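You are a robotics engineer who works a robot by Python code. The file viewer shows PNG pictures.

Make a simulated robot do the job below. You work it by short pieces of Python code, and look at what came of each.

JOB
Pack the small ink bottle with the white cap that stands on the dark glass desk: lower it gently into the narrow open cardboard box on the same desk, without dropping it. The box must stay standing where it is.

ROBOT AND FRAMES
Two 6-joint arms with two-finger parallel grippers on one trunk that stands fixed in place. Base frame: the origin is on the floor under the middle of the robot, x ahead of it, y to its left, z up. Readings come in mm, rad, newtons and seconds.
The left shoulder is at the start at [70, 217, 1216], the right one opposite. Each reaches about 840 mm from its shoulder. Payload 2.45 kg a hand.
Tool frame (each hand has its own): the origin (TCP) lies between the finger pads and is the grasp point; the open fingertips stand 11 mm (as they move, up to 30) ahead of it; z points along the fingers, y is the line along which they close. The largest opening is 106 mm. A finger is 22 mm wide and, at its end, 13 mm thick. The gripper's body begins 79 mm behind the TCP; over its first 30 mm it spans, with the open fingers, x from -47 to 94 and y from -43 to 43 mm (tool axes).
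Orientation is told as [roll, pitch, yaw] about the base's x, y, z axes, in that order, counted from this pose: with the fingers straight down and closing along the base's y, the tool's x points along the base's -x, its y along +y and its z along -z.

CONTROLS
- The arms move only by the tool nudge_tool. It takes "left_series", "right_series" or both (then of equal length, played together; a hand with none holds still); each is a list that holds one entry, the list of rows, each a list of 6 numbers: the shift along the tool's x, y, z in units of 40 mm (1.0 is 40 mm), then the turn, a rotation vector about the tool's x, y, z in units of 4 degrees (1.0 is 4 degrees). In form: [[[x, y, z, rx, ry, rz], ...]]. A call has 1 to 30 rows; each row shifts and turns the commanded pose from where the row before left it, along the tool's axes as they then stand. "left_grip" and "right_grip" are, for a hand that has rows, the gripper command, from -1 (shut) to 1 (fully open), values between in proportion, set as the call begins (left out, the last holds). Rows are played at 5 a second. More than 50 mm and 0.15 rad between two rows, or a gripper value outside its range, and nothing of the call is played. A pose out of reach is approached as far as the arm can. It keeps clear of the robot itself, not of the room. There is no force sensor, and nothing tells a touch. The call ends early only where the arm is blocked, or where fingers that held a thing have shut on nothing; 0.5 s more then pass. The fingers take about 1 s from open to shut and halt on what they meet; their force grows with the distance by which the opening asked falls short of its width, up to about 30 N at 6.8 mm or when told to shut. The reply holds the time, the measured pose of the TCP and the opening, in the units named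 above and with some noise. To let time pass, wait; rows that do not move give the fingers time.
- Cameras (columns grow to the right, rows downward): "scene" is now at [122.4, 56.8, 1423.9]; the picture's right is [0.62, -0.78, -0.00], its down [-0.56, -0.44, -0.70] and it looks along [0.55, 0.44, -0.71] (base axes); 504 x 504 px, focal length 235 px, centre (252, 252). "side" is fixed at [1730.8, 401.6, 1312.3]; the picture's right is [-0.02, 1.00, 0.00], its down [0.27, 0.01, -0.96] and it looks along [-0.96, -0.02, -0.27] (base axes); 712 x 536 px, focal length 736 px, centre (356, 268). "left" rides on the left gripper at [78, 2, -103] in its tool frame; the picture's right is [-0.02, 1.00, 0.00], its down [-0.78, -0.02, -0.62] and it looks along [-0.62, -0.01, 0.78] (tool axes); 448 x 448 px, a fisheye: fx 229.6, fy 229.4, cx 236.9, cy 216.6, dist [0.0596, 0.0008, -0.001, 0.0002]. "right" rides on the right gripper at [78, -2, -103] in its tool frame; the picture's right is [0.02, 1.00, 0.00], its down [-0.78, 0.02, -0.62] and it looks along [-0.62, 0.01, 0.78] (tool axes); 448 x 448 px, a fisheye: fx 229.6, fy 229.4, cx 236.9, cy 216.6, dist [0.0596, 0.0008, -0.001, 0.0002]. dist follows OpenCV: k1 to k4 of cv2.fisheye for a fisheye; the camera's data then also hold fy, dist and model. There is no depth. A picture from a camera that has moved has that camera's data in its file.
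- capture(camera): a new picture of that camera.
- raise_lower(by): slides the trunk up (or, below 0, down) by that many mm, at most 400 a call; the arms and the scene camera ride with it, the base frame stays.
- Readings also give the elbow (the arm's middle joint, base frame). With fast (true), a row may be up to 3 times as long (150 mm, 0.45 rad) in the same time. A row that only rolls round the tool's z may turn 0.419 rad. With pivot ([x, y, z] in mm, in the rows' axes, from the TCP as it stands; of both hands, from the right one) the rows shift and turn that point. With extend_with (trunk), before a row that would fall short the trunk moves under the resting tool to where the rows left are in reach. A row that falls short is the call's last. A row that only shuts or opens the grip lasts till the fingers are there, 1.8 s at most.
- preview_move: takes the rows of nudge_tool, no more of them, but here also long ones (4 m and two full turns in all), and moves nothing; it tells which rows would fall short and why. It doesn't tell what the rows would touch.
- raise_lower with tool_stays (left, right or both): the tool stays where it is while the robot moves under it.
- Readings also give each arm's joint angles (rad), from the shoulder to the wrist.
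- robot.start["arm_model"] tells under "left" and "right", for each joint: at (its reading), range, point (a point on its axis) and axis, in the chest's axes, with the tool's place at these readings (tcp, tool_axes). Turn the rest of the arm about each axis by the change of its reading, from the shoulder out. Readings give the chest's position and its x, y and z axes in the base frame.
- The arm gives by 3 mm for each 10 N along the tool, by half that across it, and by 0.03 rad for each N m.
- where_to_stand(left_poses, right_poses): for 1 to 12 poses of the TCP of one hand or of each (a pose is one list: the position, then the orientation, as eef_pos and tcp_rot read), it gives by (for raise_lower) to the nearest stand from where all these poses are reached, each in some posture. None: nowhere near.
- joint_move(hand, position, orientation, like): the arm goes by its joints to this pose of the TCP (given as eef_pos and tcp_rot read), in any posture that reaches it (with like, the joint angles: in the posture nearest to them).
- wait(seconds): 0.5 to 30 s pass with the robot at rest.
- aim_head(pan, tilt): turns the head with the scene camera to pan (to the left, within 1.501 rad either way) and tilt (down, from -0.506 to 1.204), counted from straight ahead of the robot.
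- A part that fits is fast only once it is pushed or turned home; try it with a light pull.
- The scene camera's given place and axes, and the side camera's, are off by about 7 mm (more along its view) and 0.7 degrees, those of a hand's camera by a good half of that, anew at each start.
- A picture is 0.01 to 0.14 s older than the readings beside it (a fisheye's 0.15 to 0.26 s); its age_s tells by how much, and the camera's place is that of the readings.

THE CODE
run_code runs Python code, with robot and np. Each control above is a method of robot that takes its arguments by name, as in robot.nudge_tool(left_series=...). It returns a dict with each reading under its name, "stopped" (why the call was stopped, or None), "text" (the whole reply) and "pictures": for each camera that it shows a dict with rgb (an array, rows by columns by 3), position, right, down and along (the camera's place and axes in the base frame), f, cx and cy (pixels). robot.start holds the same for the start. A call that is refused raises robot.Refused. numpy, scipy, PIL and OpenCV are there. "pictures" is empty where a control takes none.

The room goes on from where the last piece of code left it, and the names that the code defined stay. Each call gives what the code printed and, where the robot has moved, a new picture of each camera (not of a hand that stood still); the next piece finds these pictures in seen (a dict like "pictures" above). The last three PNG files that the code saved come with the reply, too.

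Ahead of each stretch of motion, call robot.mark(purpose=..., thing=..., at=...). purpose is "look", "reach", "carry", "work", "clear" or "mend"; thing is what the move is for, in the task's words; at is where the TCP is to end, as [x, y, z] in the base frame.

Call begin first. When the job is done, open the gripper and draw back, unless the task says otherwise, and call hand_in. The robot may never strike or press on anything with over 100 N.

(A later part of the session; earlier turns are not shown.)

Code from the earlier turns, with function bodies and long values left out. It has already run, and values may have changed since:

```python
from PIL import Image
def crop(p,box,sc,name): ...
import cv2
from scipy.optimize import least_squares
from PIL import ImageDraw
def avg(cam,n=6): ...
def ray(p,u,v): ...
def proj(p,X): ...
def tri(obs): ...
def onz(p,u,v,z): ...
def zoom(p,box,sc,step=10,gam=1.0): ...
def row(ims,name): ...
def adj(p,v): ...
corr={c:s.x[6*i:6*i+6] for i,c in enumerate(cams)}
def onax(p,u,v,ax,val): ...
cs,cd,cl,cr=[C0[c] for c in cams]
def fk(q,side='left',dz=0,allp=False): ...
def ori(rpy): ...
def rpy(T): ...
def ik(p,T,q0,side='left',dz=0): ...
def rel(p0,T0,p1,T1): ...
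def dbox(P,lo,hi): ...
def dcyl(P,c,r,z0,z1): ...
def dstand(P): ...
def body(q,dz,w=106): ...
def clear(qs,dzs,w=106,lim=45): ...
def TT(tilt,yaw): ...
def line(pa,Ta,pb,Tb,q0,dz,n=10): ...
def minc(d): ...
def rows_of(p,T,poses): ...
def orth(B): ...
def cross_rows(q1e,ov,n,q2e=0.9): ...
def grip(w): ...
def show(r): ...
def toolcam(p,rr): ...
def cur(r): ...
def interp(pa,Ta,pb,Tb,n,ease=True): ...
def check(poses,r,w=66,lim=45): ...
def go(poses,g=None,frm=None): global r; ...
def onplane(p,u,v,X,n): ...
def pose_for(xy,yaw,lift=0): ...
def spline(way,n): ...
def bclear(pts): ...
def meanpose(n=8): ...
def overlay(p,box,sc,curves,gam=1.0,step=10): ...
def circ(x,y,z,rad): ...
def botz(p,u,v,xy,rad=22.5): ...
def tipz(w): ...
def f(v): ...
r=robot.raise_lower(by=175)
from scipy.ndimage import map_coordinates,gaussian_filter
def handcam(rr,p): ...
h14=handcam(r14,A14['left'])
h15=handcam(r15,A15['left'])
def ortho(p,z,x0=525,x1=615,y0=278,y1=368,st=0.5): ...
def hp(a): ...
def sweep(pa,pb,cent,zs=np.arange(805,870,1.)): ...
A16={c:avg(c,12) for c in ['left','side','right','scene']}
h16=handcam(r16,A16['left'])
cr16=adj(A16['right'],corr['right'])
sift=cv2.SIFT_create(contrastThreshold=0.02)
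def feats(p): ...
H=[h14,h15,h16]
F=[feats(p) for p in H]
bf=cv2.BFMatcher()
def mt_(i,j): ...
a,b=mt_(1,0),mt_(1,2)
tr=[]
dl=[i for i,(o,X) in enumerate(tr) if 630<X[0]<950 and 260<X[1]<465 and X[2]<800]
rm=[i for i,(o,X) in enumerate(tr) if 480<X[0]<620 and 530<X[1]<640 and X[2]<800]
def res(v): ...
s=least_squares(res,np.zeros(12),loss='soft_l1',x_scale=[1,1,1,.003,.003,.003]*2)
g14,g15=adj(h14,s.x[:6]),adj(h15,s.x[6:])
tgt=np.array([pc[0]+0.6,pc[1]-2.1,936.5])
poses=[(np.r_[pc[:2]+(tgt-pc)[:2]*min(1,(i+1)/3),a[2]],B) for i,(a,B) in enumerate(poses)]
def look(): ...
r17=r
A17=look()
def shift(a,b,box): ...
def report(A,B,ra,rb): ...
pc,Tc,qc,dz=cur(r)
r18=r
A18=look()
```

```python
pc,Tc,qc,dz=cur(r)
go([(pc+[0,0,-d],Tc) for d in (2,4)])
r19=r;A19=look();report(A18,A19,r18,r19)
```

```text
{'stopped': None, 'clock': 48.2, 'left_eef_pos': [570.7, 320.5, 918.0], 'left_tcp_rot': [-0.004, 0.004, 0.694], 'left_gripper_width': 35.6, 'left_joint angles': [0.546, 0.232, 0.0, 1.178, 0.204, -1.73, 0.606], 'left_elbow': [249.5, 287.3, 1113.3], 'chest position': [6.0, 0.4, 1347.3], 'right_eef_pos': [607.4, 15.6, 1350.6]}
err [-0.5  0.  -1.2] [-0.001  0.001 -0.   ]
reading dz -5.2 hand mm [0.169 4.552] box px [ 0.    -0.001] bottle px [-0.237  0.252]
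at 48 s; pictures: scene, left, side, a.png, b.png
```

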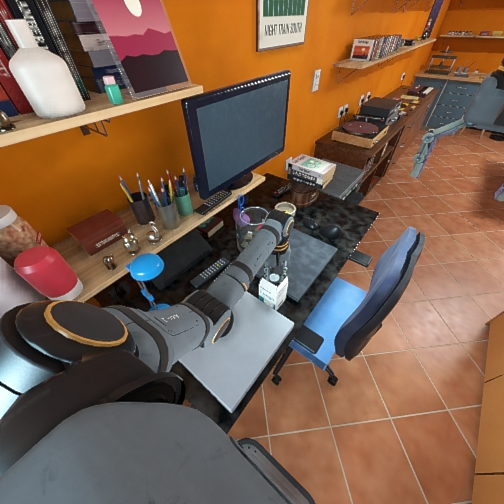

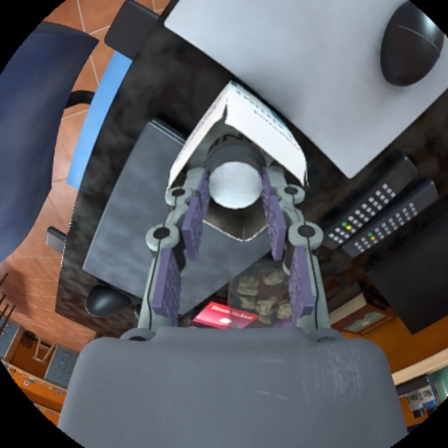

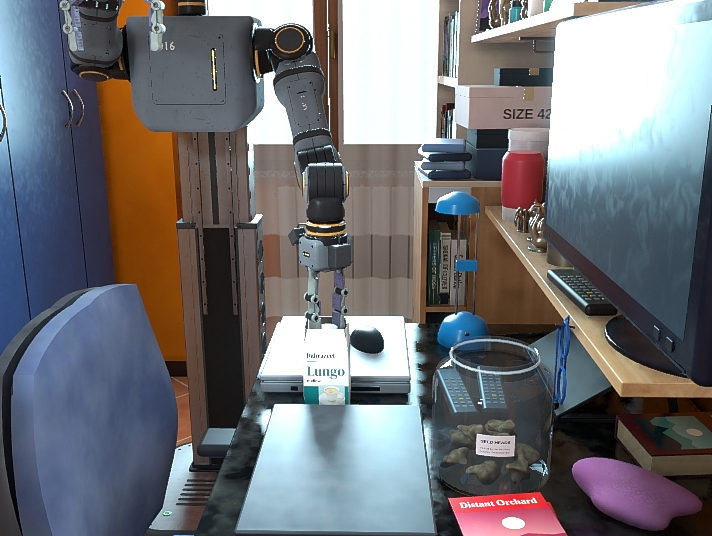

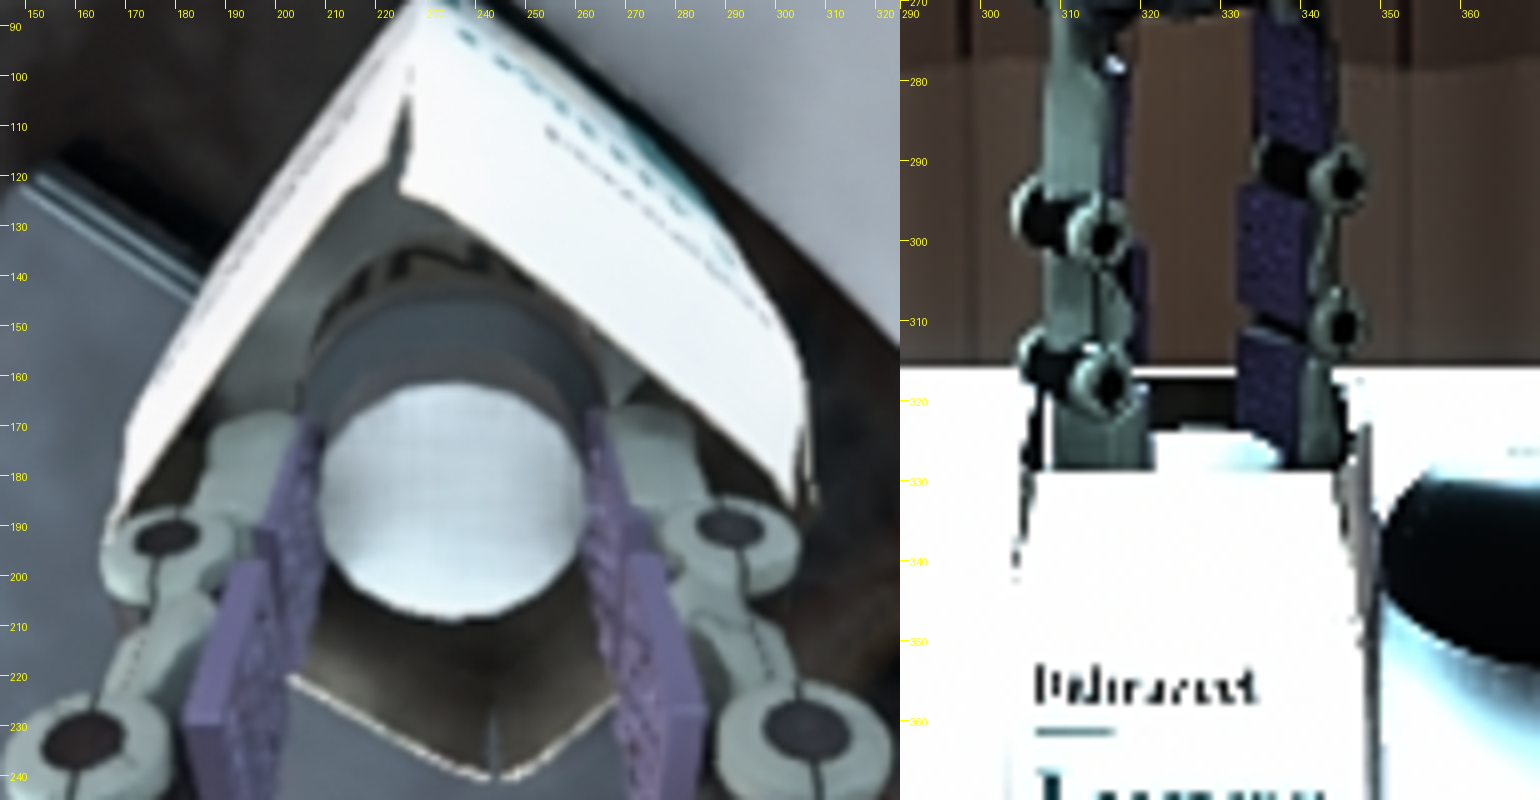

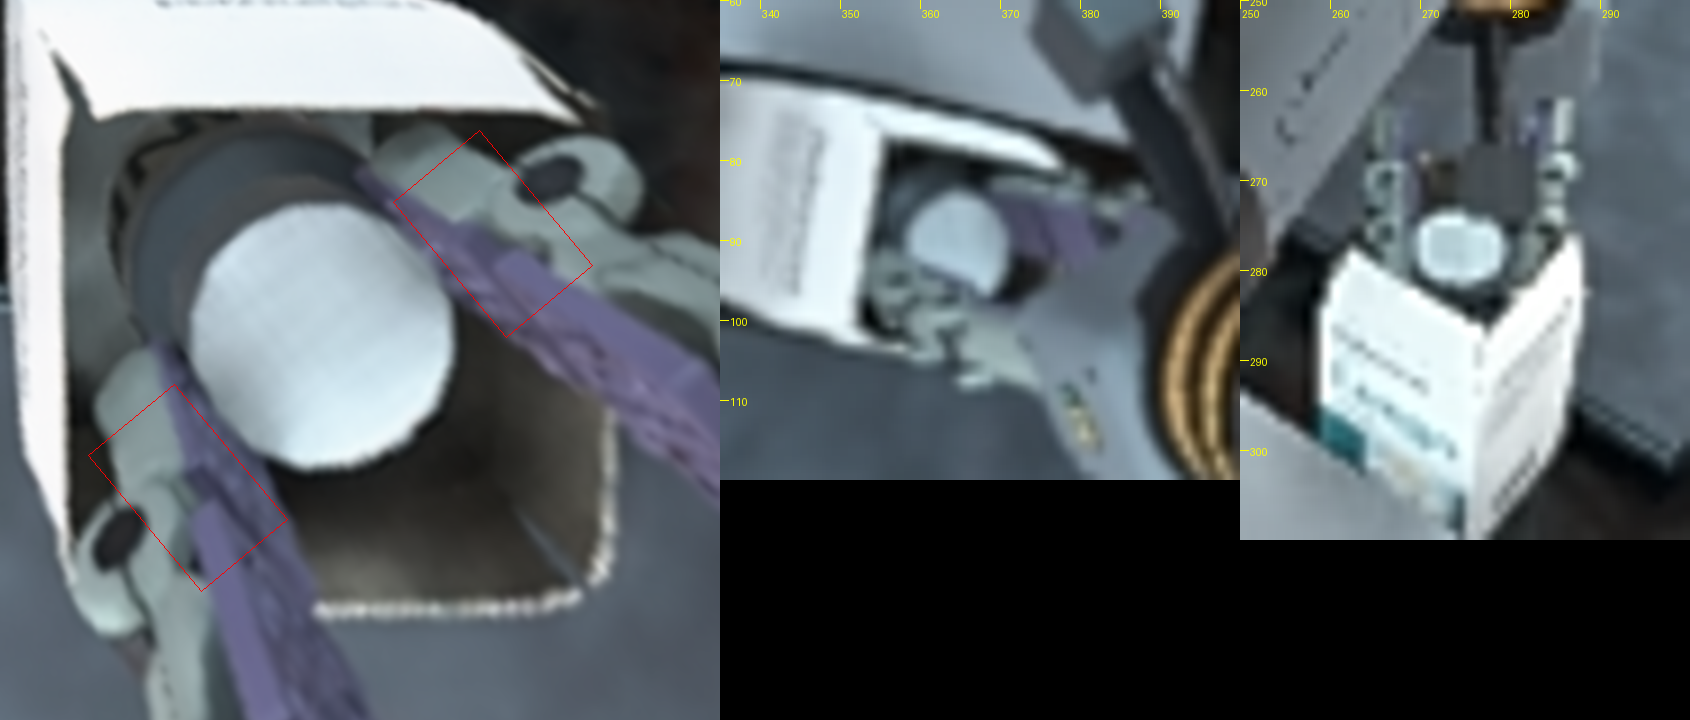

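```python
pc,Tc,qc,dz=cur(r)
go([(pc+[0.2,-0.2,-d],Tc) for d in (2,4)])
r20=r;A20=look();report(A19,A20,r19,r20)
row([zoom(A['left'],(190,110,280,180),5,gam=.6) for A in (A17,A18,A19,A20)],'c.png')
```

```text
{'stopped': None, 'clock': 49.2, 'left_eef_pos': [570.4, 321.9, 913.5], 'left_tcp_rot': [-0.004, 0.003, 0.694], 'left_gripper_width': 35.6, 'left_joint angles': [0.545, 0.23, 0.0, 1.168, 0.202, -1.717, 0.604], 'left_elbow': [243.8, 287.0, 1114.9], 'chest position': [6.1, 0.5, 1347.3], 'right_eef_pos': [607.5, 15.7, 1350.6]}
err [-0.5  1.6 -0.5] [ 0.001 -0.001  0.   ]
reading dz -4.5 hand mm [-0.049  4.346] box px [-0.  0.] bottle px [-0.127  0.159]
at 49 s; pictures: scene, left, side, a.png, b.png, c.png
```

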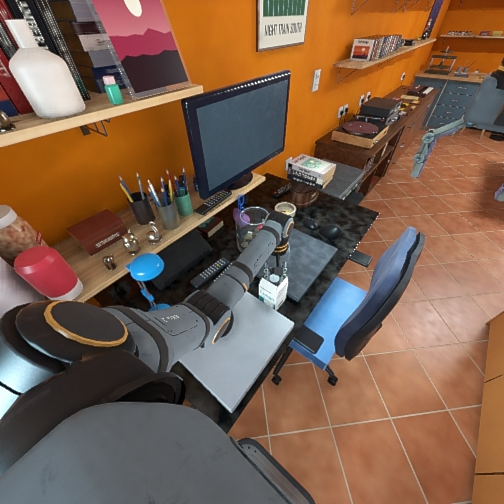

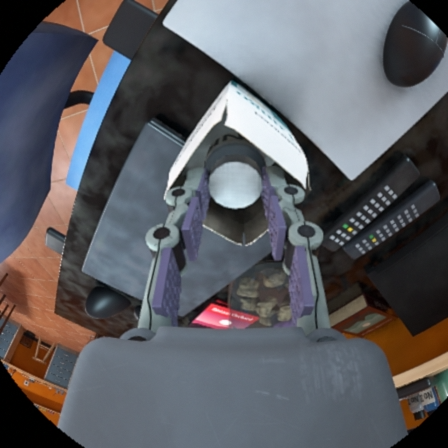

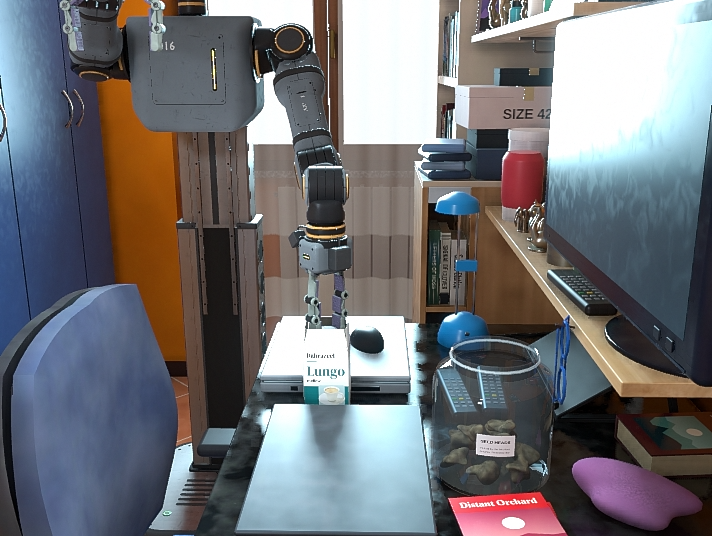

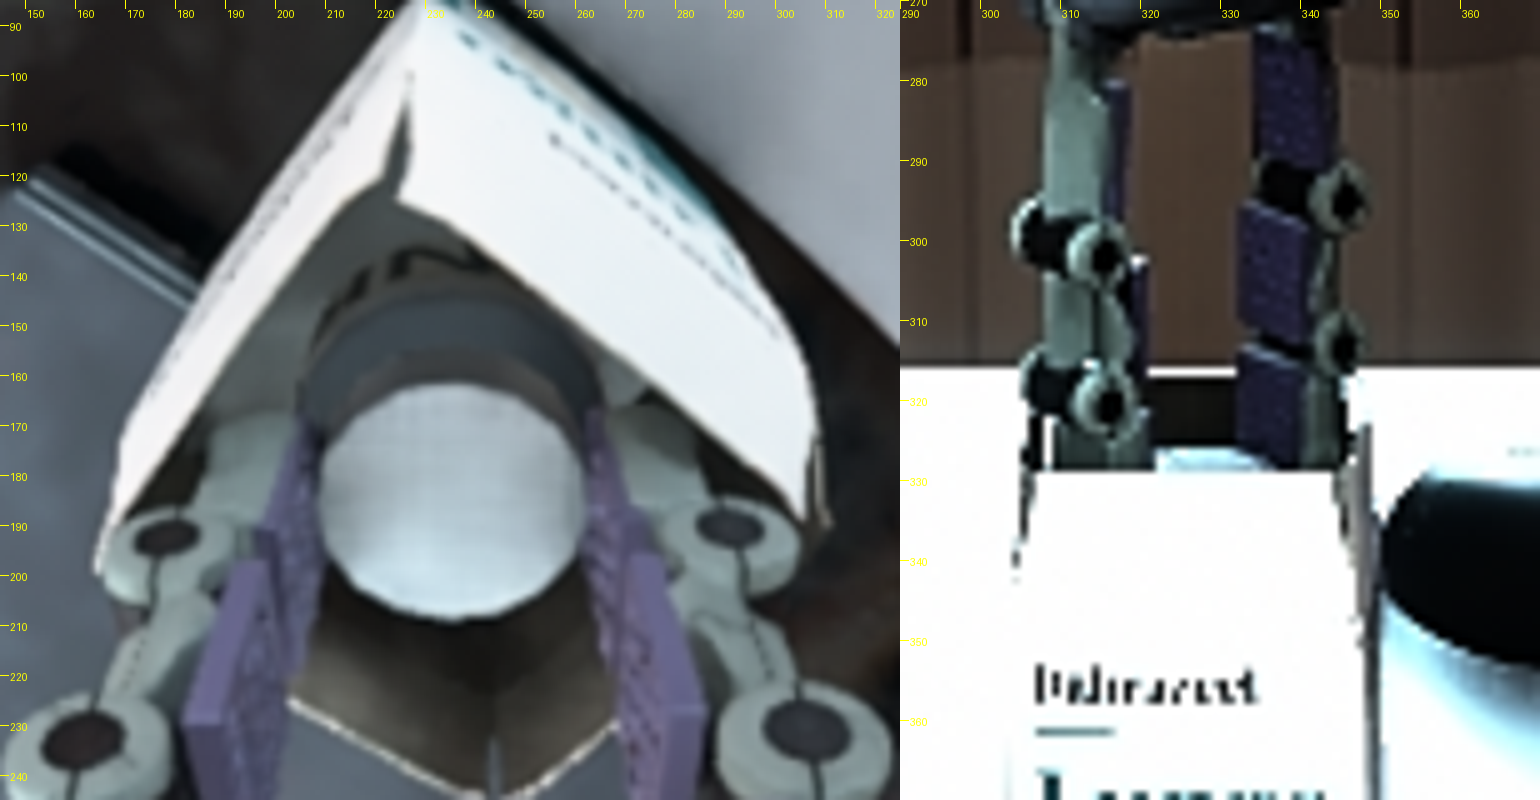

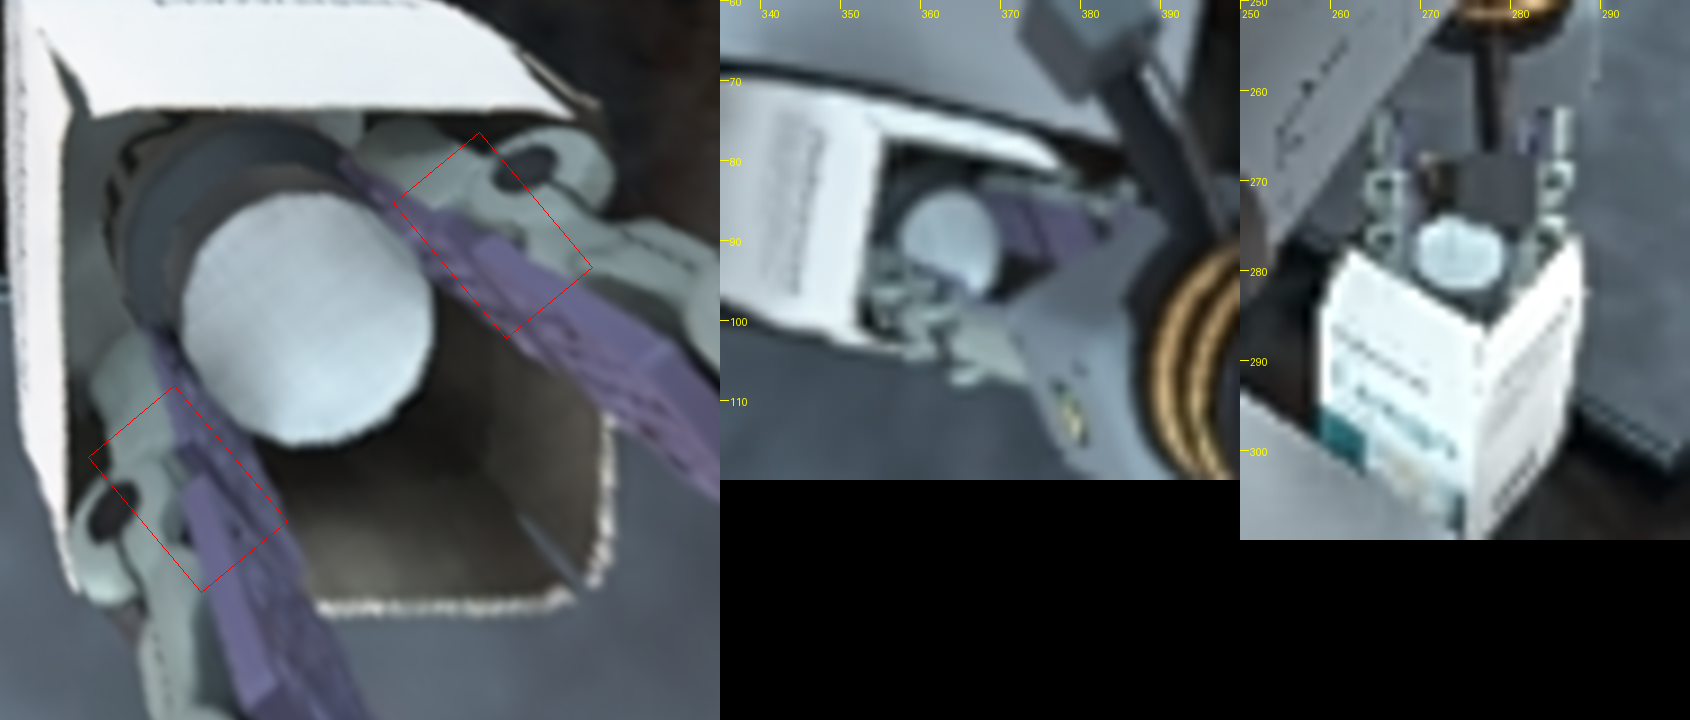

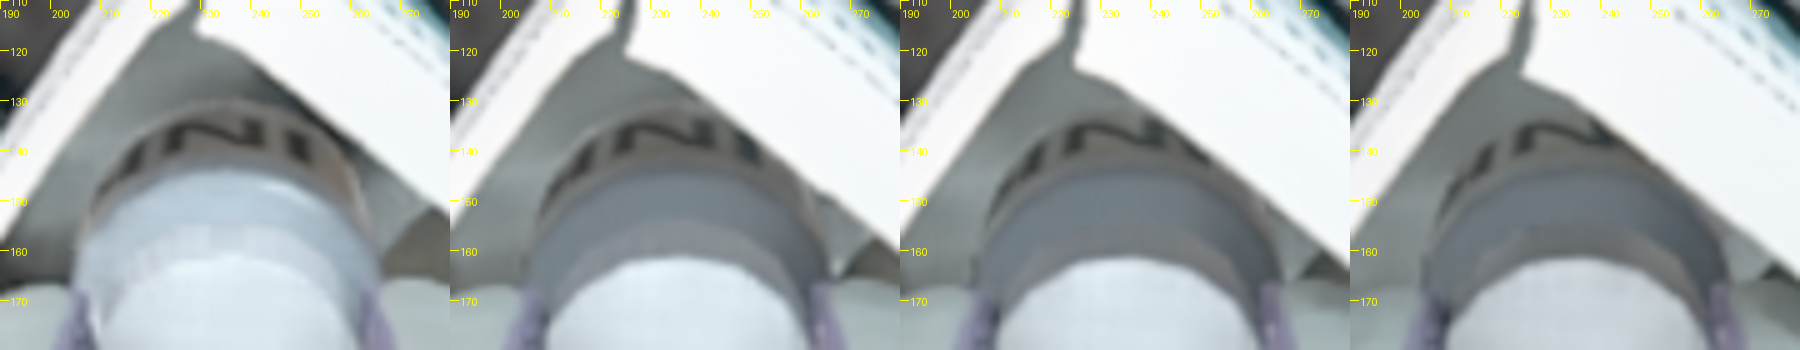

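```python
pc,Tc,qc,dz=cur(r)
go([(pc+[0,0,-d],Tc) for d in (2,3.5)])
r21=r;A21=look();report(A20,A21,r20,r21)
row([zoom(A['side'],(296,295,356,345),10,gam=1.2) for A in (A16,A20,A21)],'c.png')
```

```text
{'stopped': None, 'clock': 49.9, 'left_eef_pos': [571.6, 321.3, 912.1], 'left_tcp_rot': [-0.004, 0.004, 0.694], 'left_gripper_width': 35.6, 'left_joint angles': [0.546, 0.23, 0.0, 1.157, 0.201, -1.709, 0.602], 'left_elbow': [248.7, 283.6, 1114.2], 'chest position': [6.0, 0.4, 1347.3], 'right_eef_pos': [607.4, 15.7, 1350.6]}
err [ 1.2 -0.6  2.1] [-0.001  0.001 -0.   ]
reading dz -1.4 hand mm [-0.17  2.82] box px [-0.  0.] bottle px [-0.171  0.095]
at 50 s; pictures: scene, side, a.png, b.png, c.png
```

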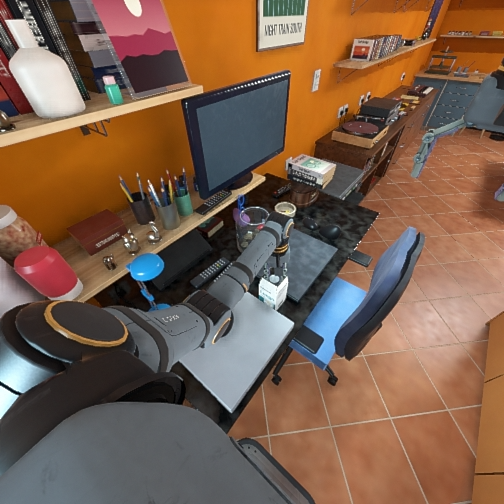

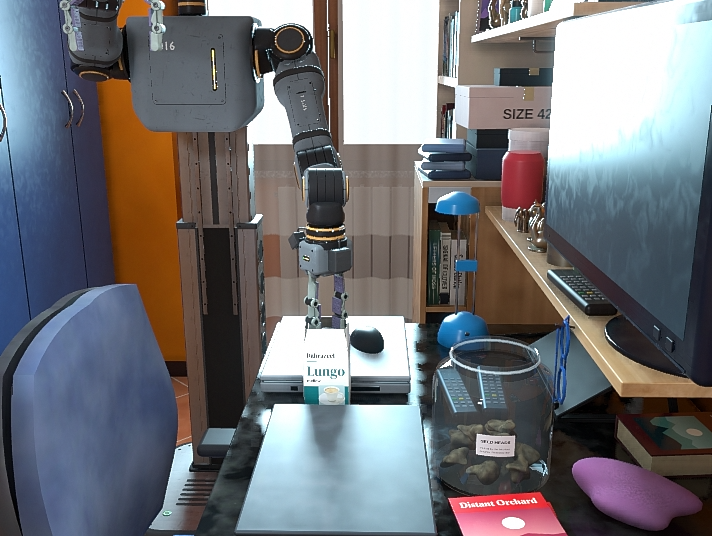

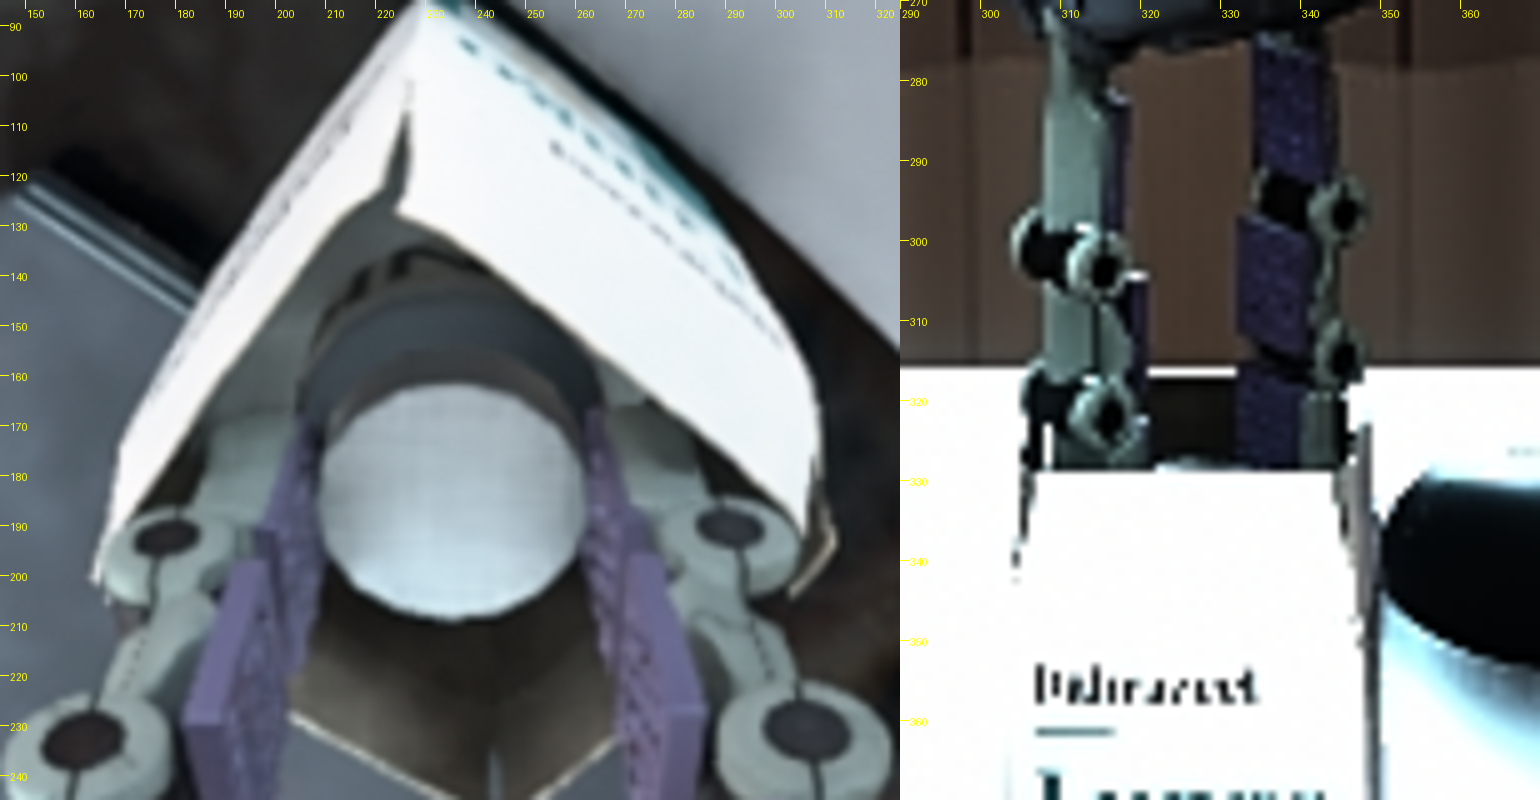

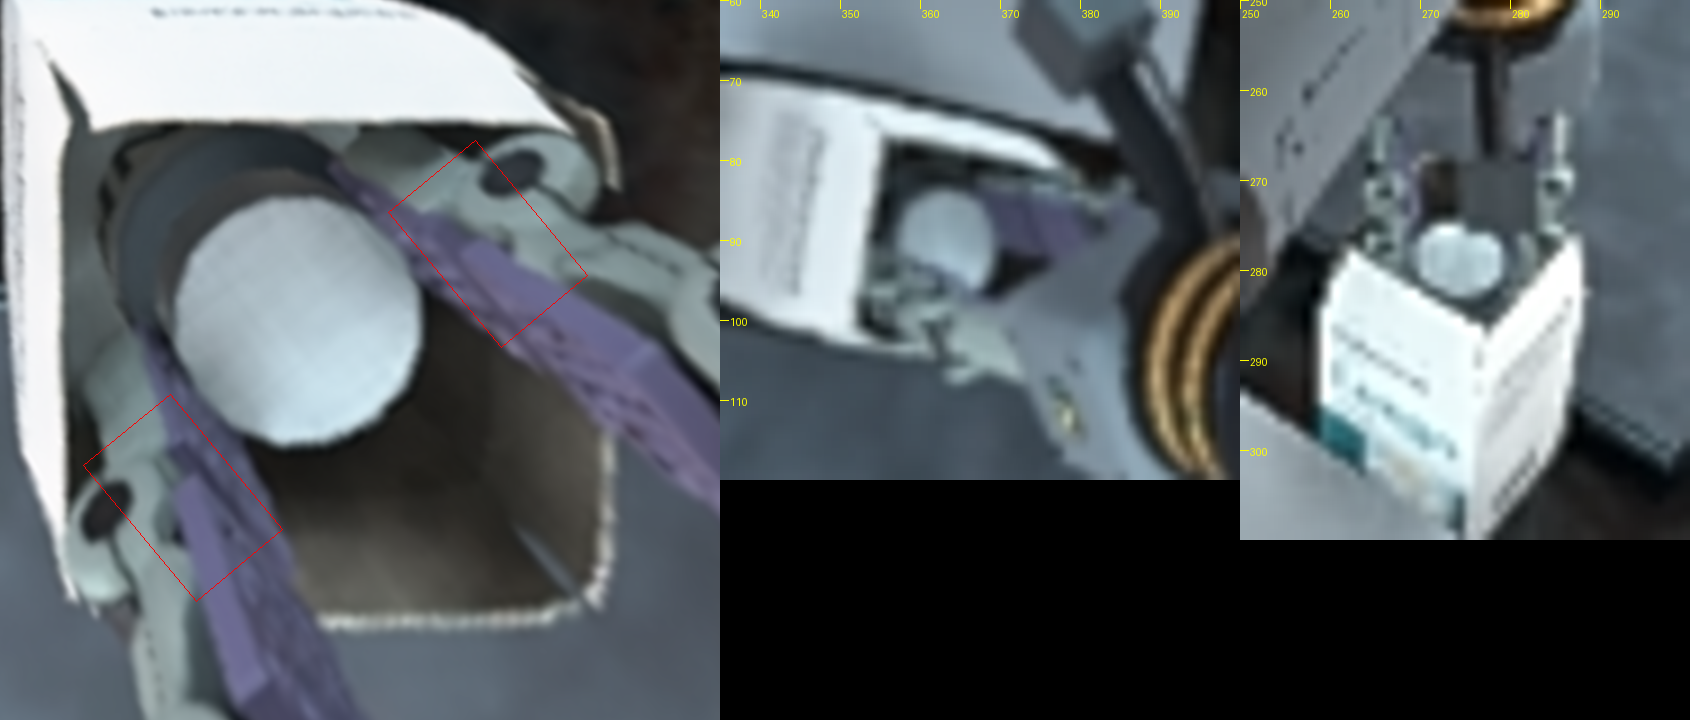

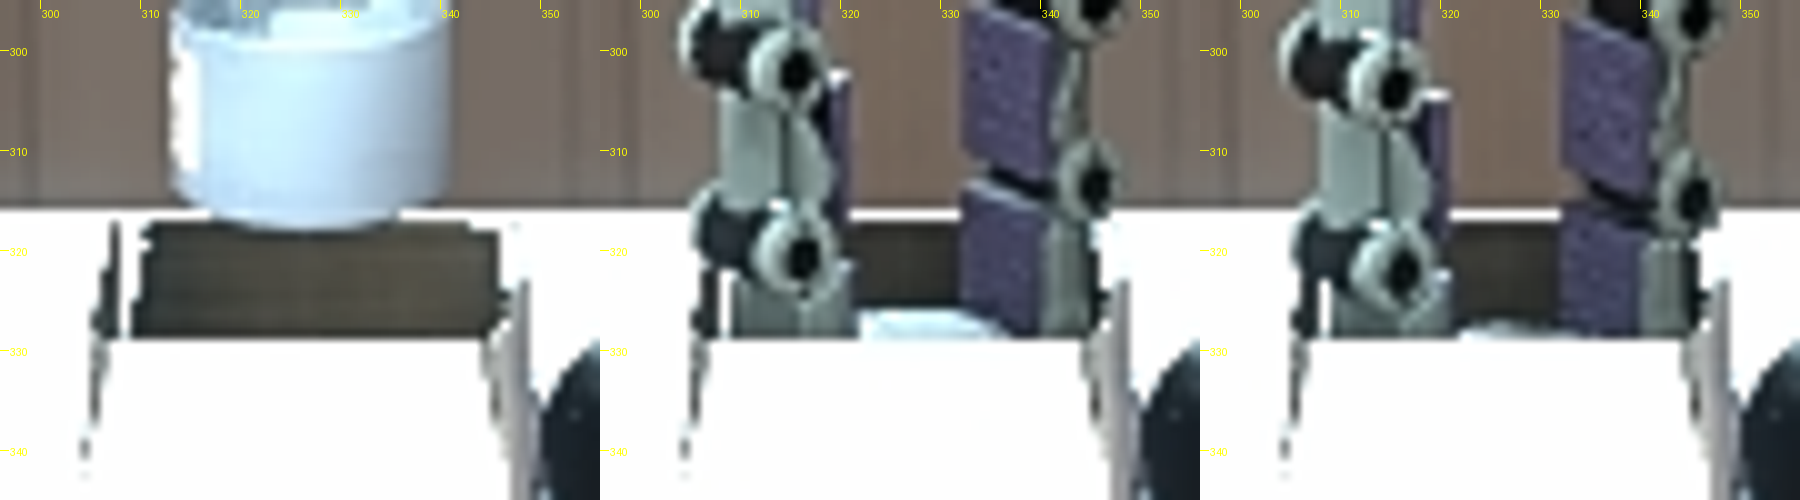

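```python
def ego(A,B,ra):
    ha=handcam(ra,A['left']);ga,gb=[np.clip(x['left']['rgb'].mean(-1),0,255).astype(np.uint8) for x in(A,B)]
    m=np.zeros_like(ga);m[20:300,20:430]=255;m[160:,135:335]=0;m[70:,155:320]=0
    cv2.circle(m,(224,224),290,0,110)
    k=cv2.goodFeaturesToTrack(ga,200,.02,4,mask=m);k2,st,_=cv2.calcOpticalFlowPyrLK(ga,gb,k,None,winSize=(11,11),maxLevel=1)
    k,k2=k[st==1]+.5,k2[st==1]+.5;X=np.array([onplane(ha,*uv,np.array([0,0,775.]),np.array([0,0,1.])) for uv in k])
    ok=(X[:,1]>190)&(X[:,1]<660)&(X[:,0]<1000)&~((X[:,0]>660)&(X[:,1]>470));X,k2=X[ok],k2[ok]
    m=np.zeros_like(ga);m[100:132,212:240]=255;m[228:256,215:262]=255
    kb=cv2.goodFeaturesToTrack(ga,10,.1,4,mask=m);kb2,st,_=cv2.calcOpticalFlowPyrLK(ga,gb,kb,None,winSize=(9,9),maxLevel=1)
    s=least_squares(lambda v:(proj(adj(ha,np.r_[v,0,0,0]),X)-k2).ravel(),np.zeros(3),loss='soft_l1',f_scale=.1)
    s6=least_squares(lambda v:(proj(adj(ha,v),X)-k2).ravel(),np.zeros(6),loss='soft_l1',f_scale=.1,x_scale=[1,1,1,.003,.003,.003])
    print(len(X),s.x,s6.x[:3],s6.x[3:]*1000,'flap px',shift(A['left'],B['left'],(210,100,250,125)))
for A,B,ra in[(A18,A19,r18),(A19,A20,r19),(A20,A21,r20)]: ego(A,B,ra)
```

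```text
65 [-0.292 -0.21  -4.008] [-0.187 -0.314 -4.03 ] [ 0.265  0.468 -0.047] flap px [-0.565  1.958]
69 [ 0.27   0.007 -4.68 ] [ 0.128  0.022 -4.729] [-0.009 -0.868  0.259] flap px [-0.275  1.639]
67 [-0.501 -0.445 -1.903] [-0.495 -0.404 -1.881] [-0.157 -0.14   0.177] flap px [0.087 2.06 ]
at 50 s; pictures: none, as the robot has not moved
```

```python
pc,Tc,qc,dz=cur(r)
go([(pc+[0,0,-d],Tc) for d in (1,2)])
r22=r;A22=look();report(A21,A22,r21,r22);ego(A21,A22,r21)
print('cap px',[shift(A20['left'],A['left'],(212,192,258,214)) for A in (A18,A19,A21,A22)])
print('knuckles px',[(shift(A20['left'],A['left'],(170,187,188,200)),shift(A20['left'],A['left'],(282,185,300,198))) for A in (A19,A21,A22)])
row([zoom(A['side'],(296,295,356,345),10,gam=1.2) for A in (A20,A21,A22)],'c.png')
```

```text
{'stopped': None, 'clock': 50.5, 'left_eef_pos': [570.8, 320.5, 910.2], 'left_tcp_rot': [-0.004, 0.004, 0.694], 'left_gripper_width': 35.6, 'left_joint angles': [0.545, 0.229, 0.0, 1.154, 0.201, -1.703, 0.602], 'left_elbow': [248.7, 283.6, 1114.2], 'chest position': [6.0, 0.4, 1347.3], 'right_eef_pos': [607.4, 15.6, 1350.6]}
err [-0.8 -0.8  0.1] [0. 0. 0.]
reading dz -1.9 hand mm [0.105 2.127] box px [ 0. -0.] bottle px [-0.034  0.06 ]
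64 [ 0.45   0.347 -2.28 ] [ 0.514  0.222 -2.38 ] [ 0.394 -0.131  0.359] flap px [-0.089  0.136]
cap px [array([-0.123, -0.014]), array([-0.104,  0.022]), array([-0.035, -0.005]), array([ 0.028, -0.013])]
knuckles px [(array([-0.024,  0.016]), array([0.014, 0.015])), (array([ 0.028, -0.004]), array([-0.039, -0.024])), (array([ 0.031, -0.   ]), array([-0.038, -0.036]))]
at 51 s; pictures: scene, side, a.png, b.png, c.png
```

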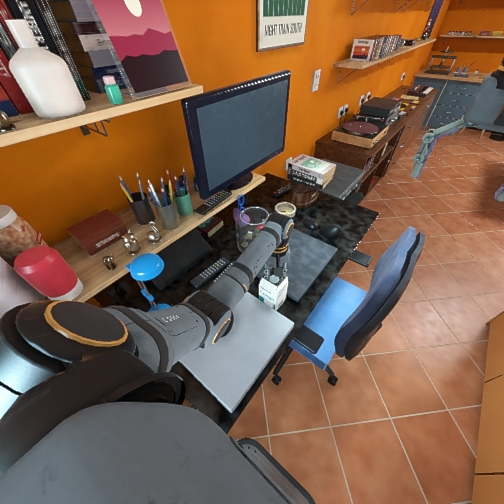

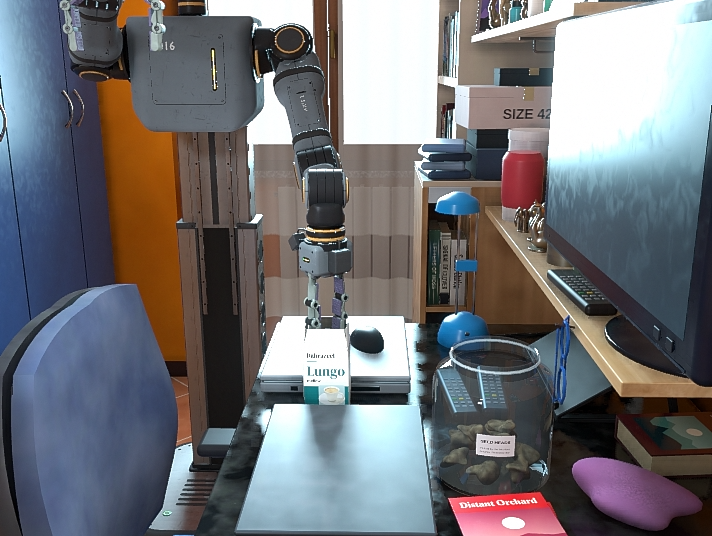

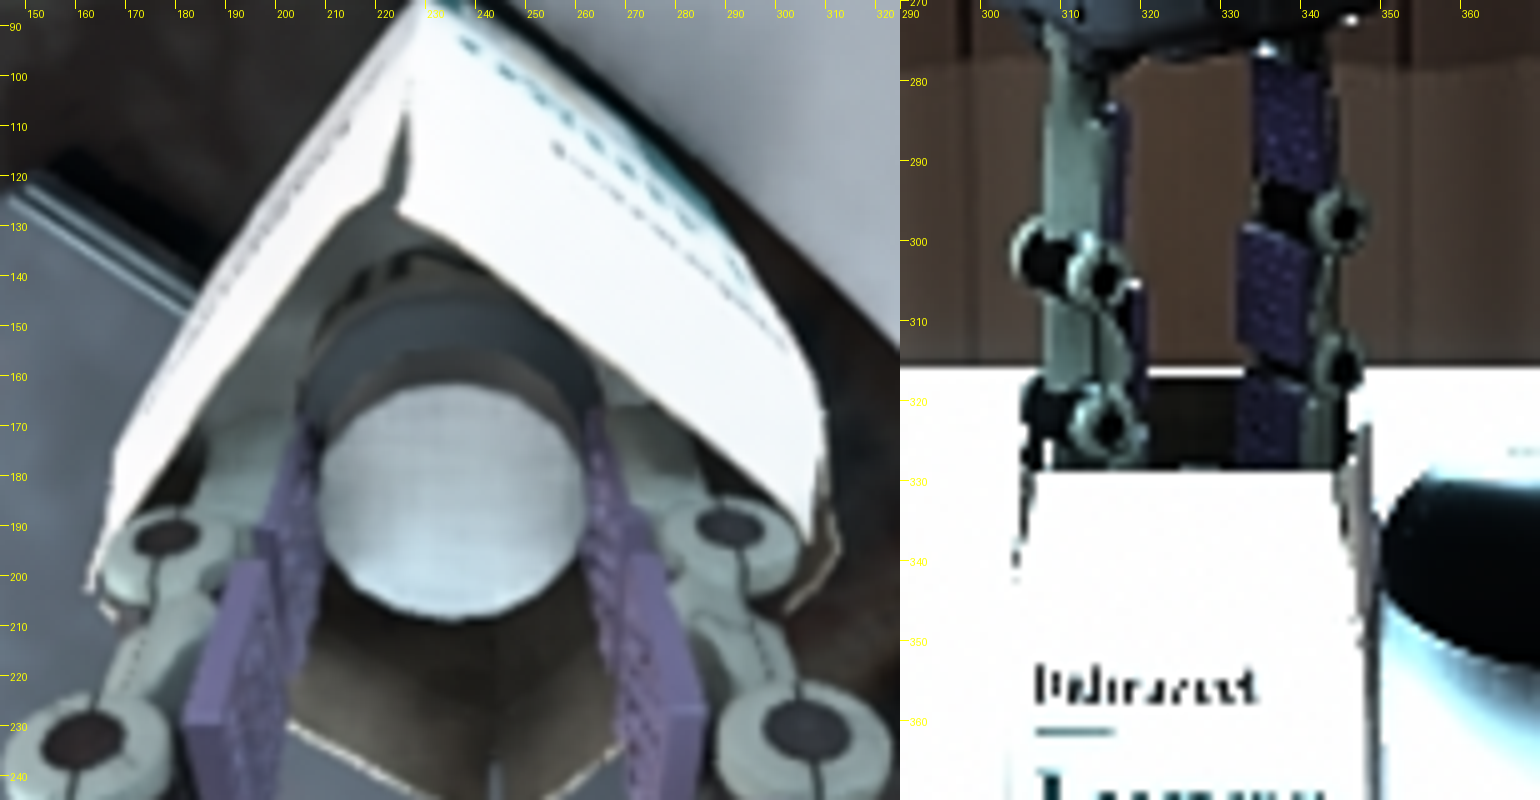

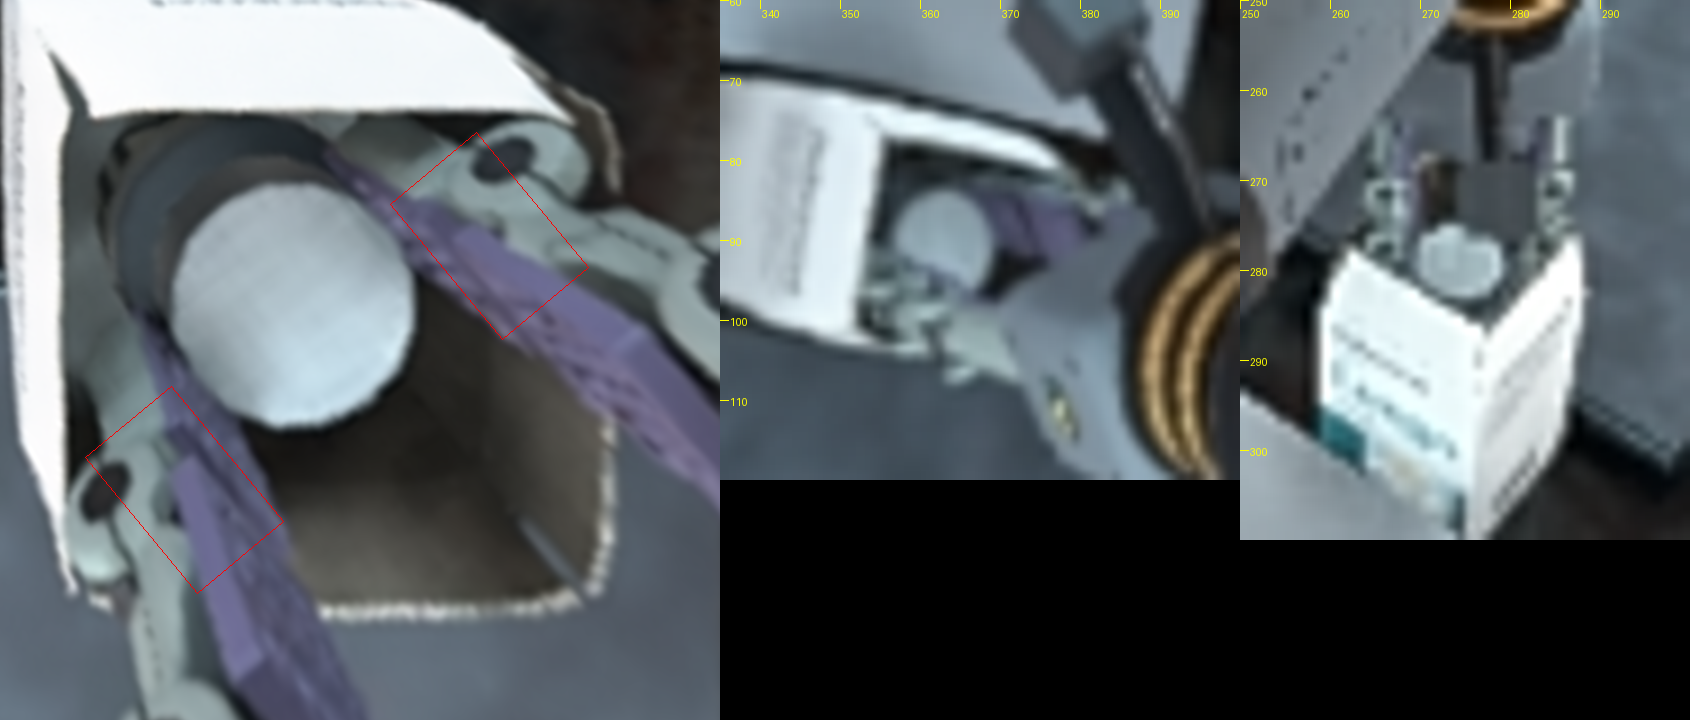

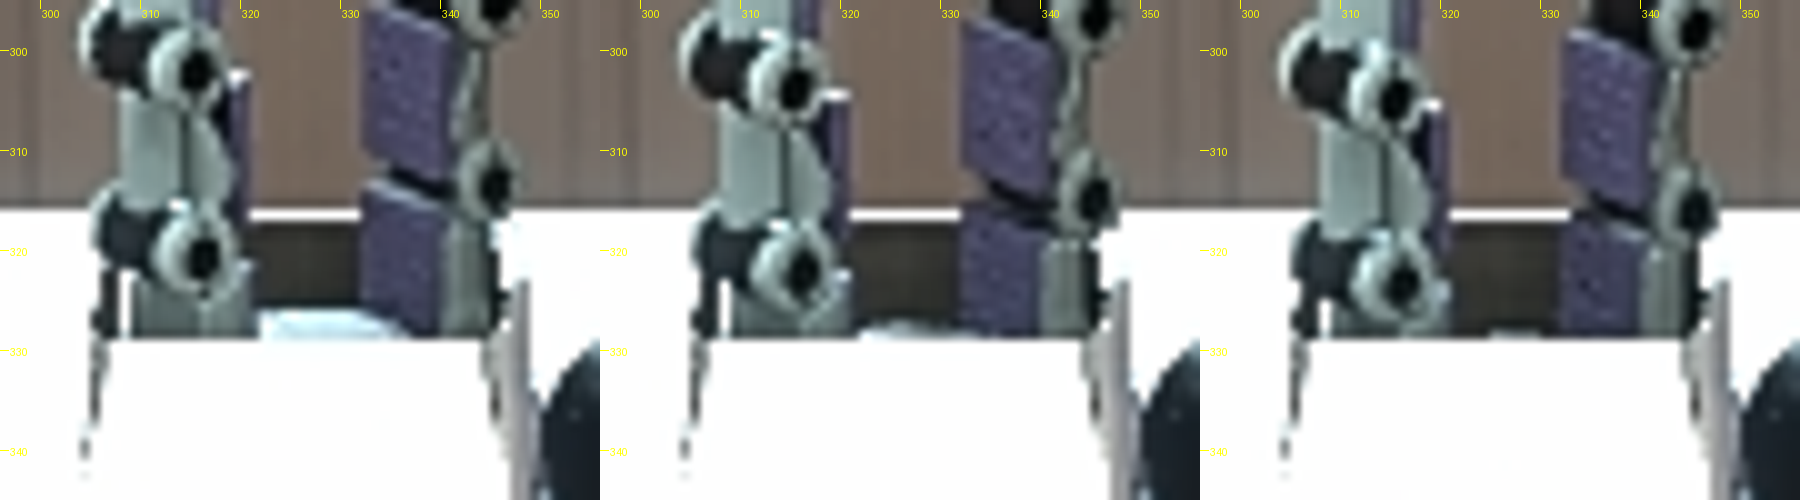

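```python
def step(d,Ap,rp,xy=(0,0)):
    pc,Tc,qc,dz=cur(r)
    go([(pc+[xy[0],xy[1],-x],Tc) for x in (d/2,d)])
    A=look();report(Ap,A,rp,r);ego(Ap,A,rp)
    print('cap px',shift(A20['left'],A['left'],(212,192,258,214)),'knuckles px',shift(A20['left'],A['left'],(170,187,188,200)),shift(A20['left'],A['left'],(282,185,300,198)))
    row([zoom(x['side'],(296,295,356,345),10,gam=1.2) for x in (A20,Ap,A)],'c.png');return A,r
A23,r23=step(2.5,A22,r22)
```

```text
{'stopped': None, 'clock': 51.3, 'left_eef_pos': [571.4, 321.4, 906.2], 'left_tcp_rot': [-0.004, 0.004, 0.694], 'left_gripper_width': 35.6, 'left_joint angles': [0.545, 0.227, 0.0, 1.145, 0.199, -1.696, 0.6], 'left_elbow': [248.7, 283.6, 1114.2], 'chest position': [6.1, 0.5, 1347.3], 'right_eef_pos': [607.5, 15.7, 1350.6]}
err [ 0.6  0.9 -1.5] [0. 0. 0.]
reading dz -4.0 hand mm [0.178 2.789] box px [-0. -0.] bottle px [-0.154  0.054]
68 [ 0.112  0.3   -2.757] [ 0.245  0.13  -2.798] [ 0.432  0.609 -0.037] flap px [-0.518  0.391]
cap px [0.038 0.016] knuckles px [ 0.016 -0.005] [-0.084 -0.072]
at 51 s; pictures: scene, side, a.png, b.png, c.png
```

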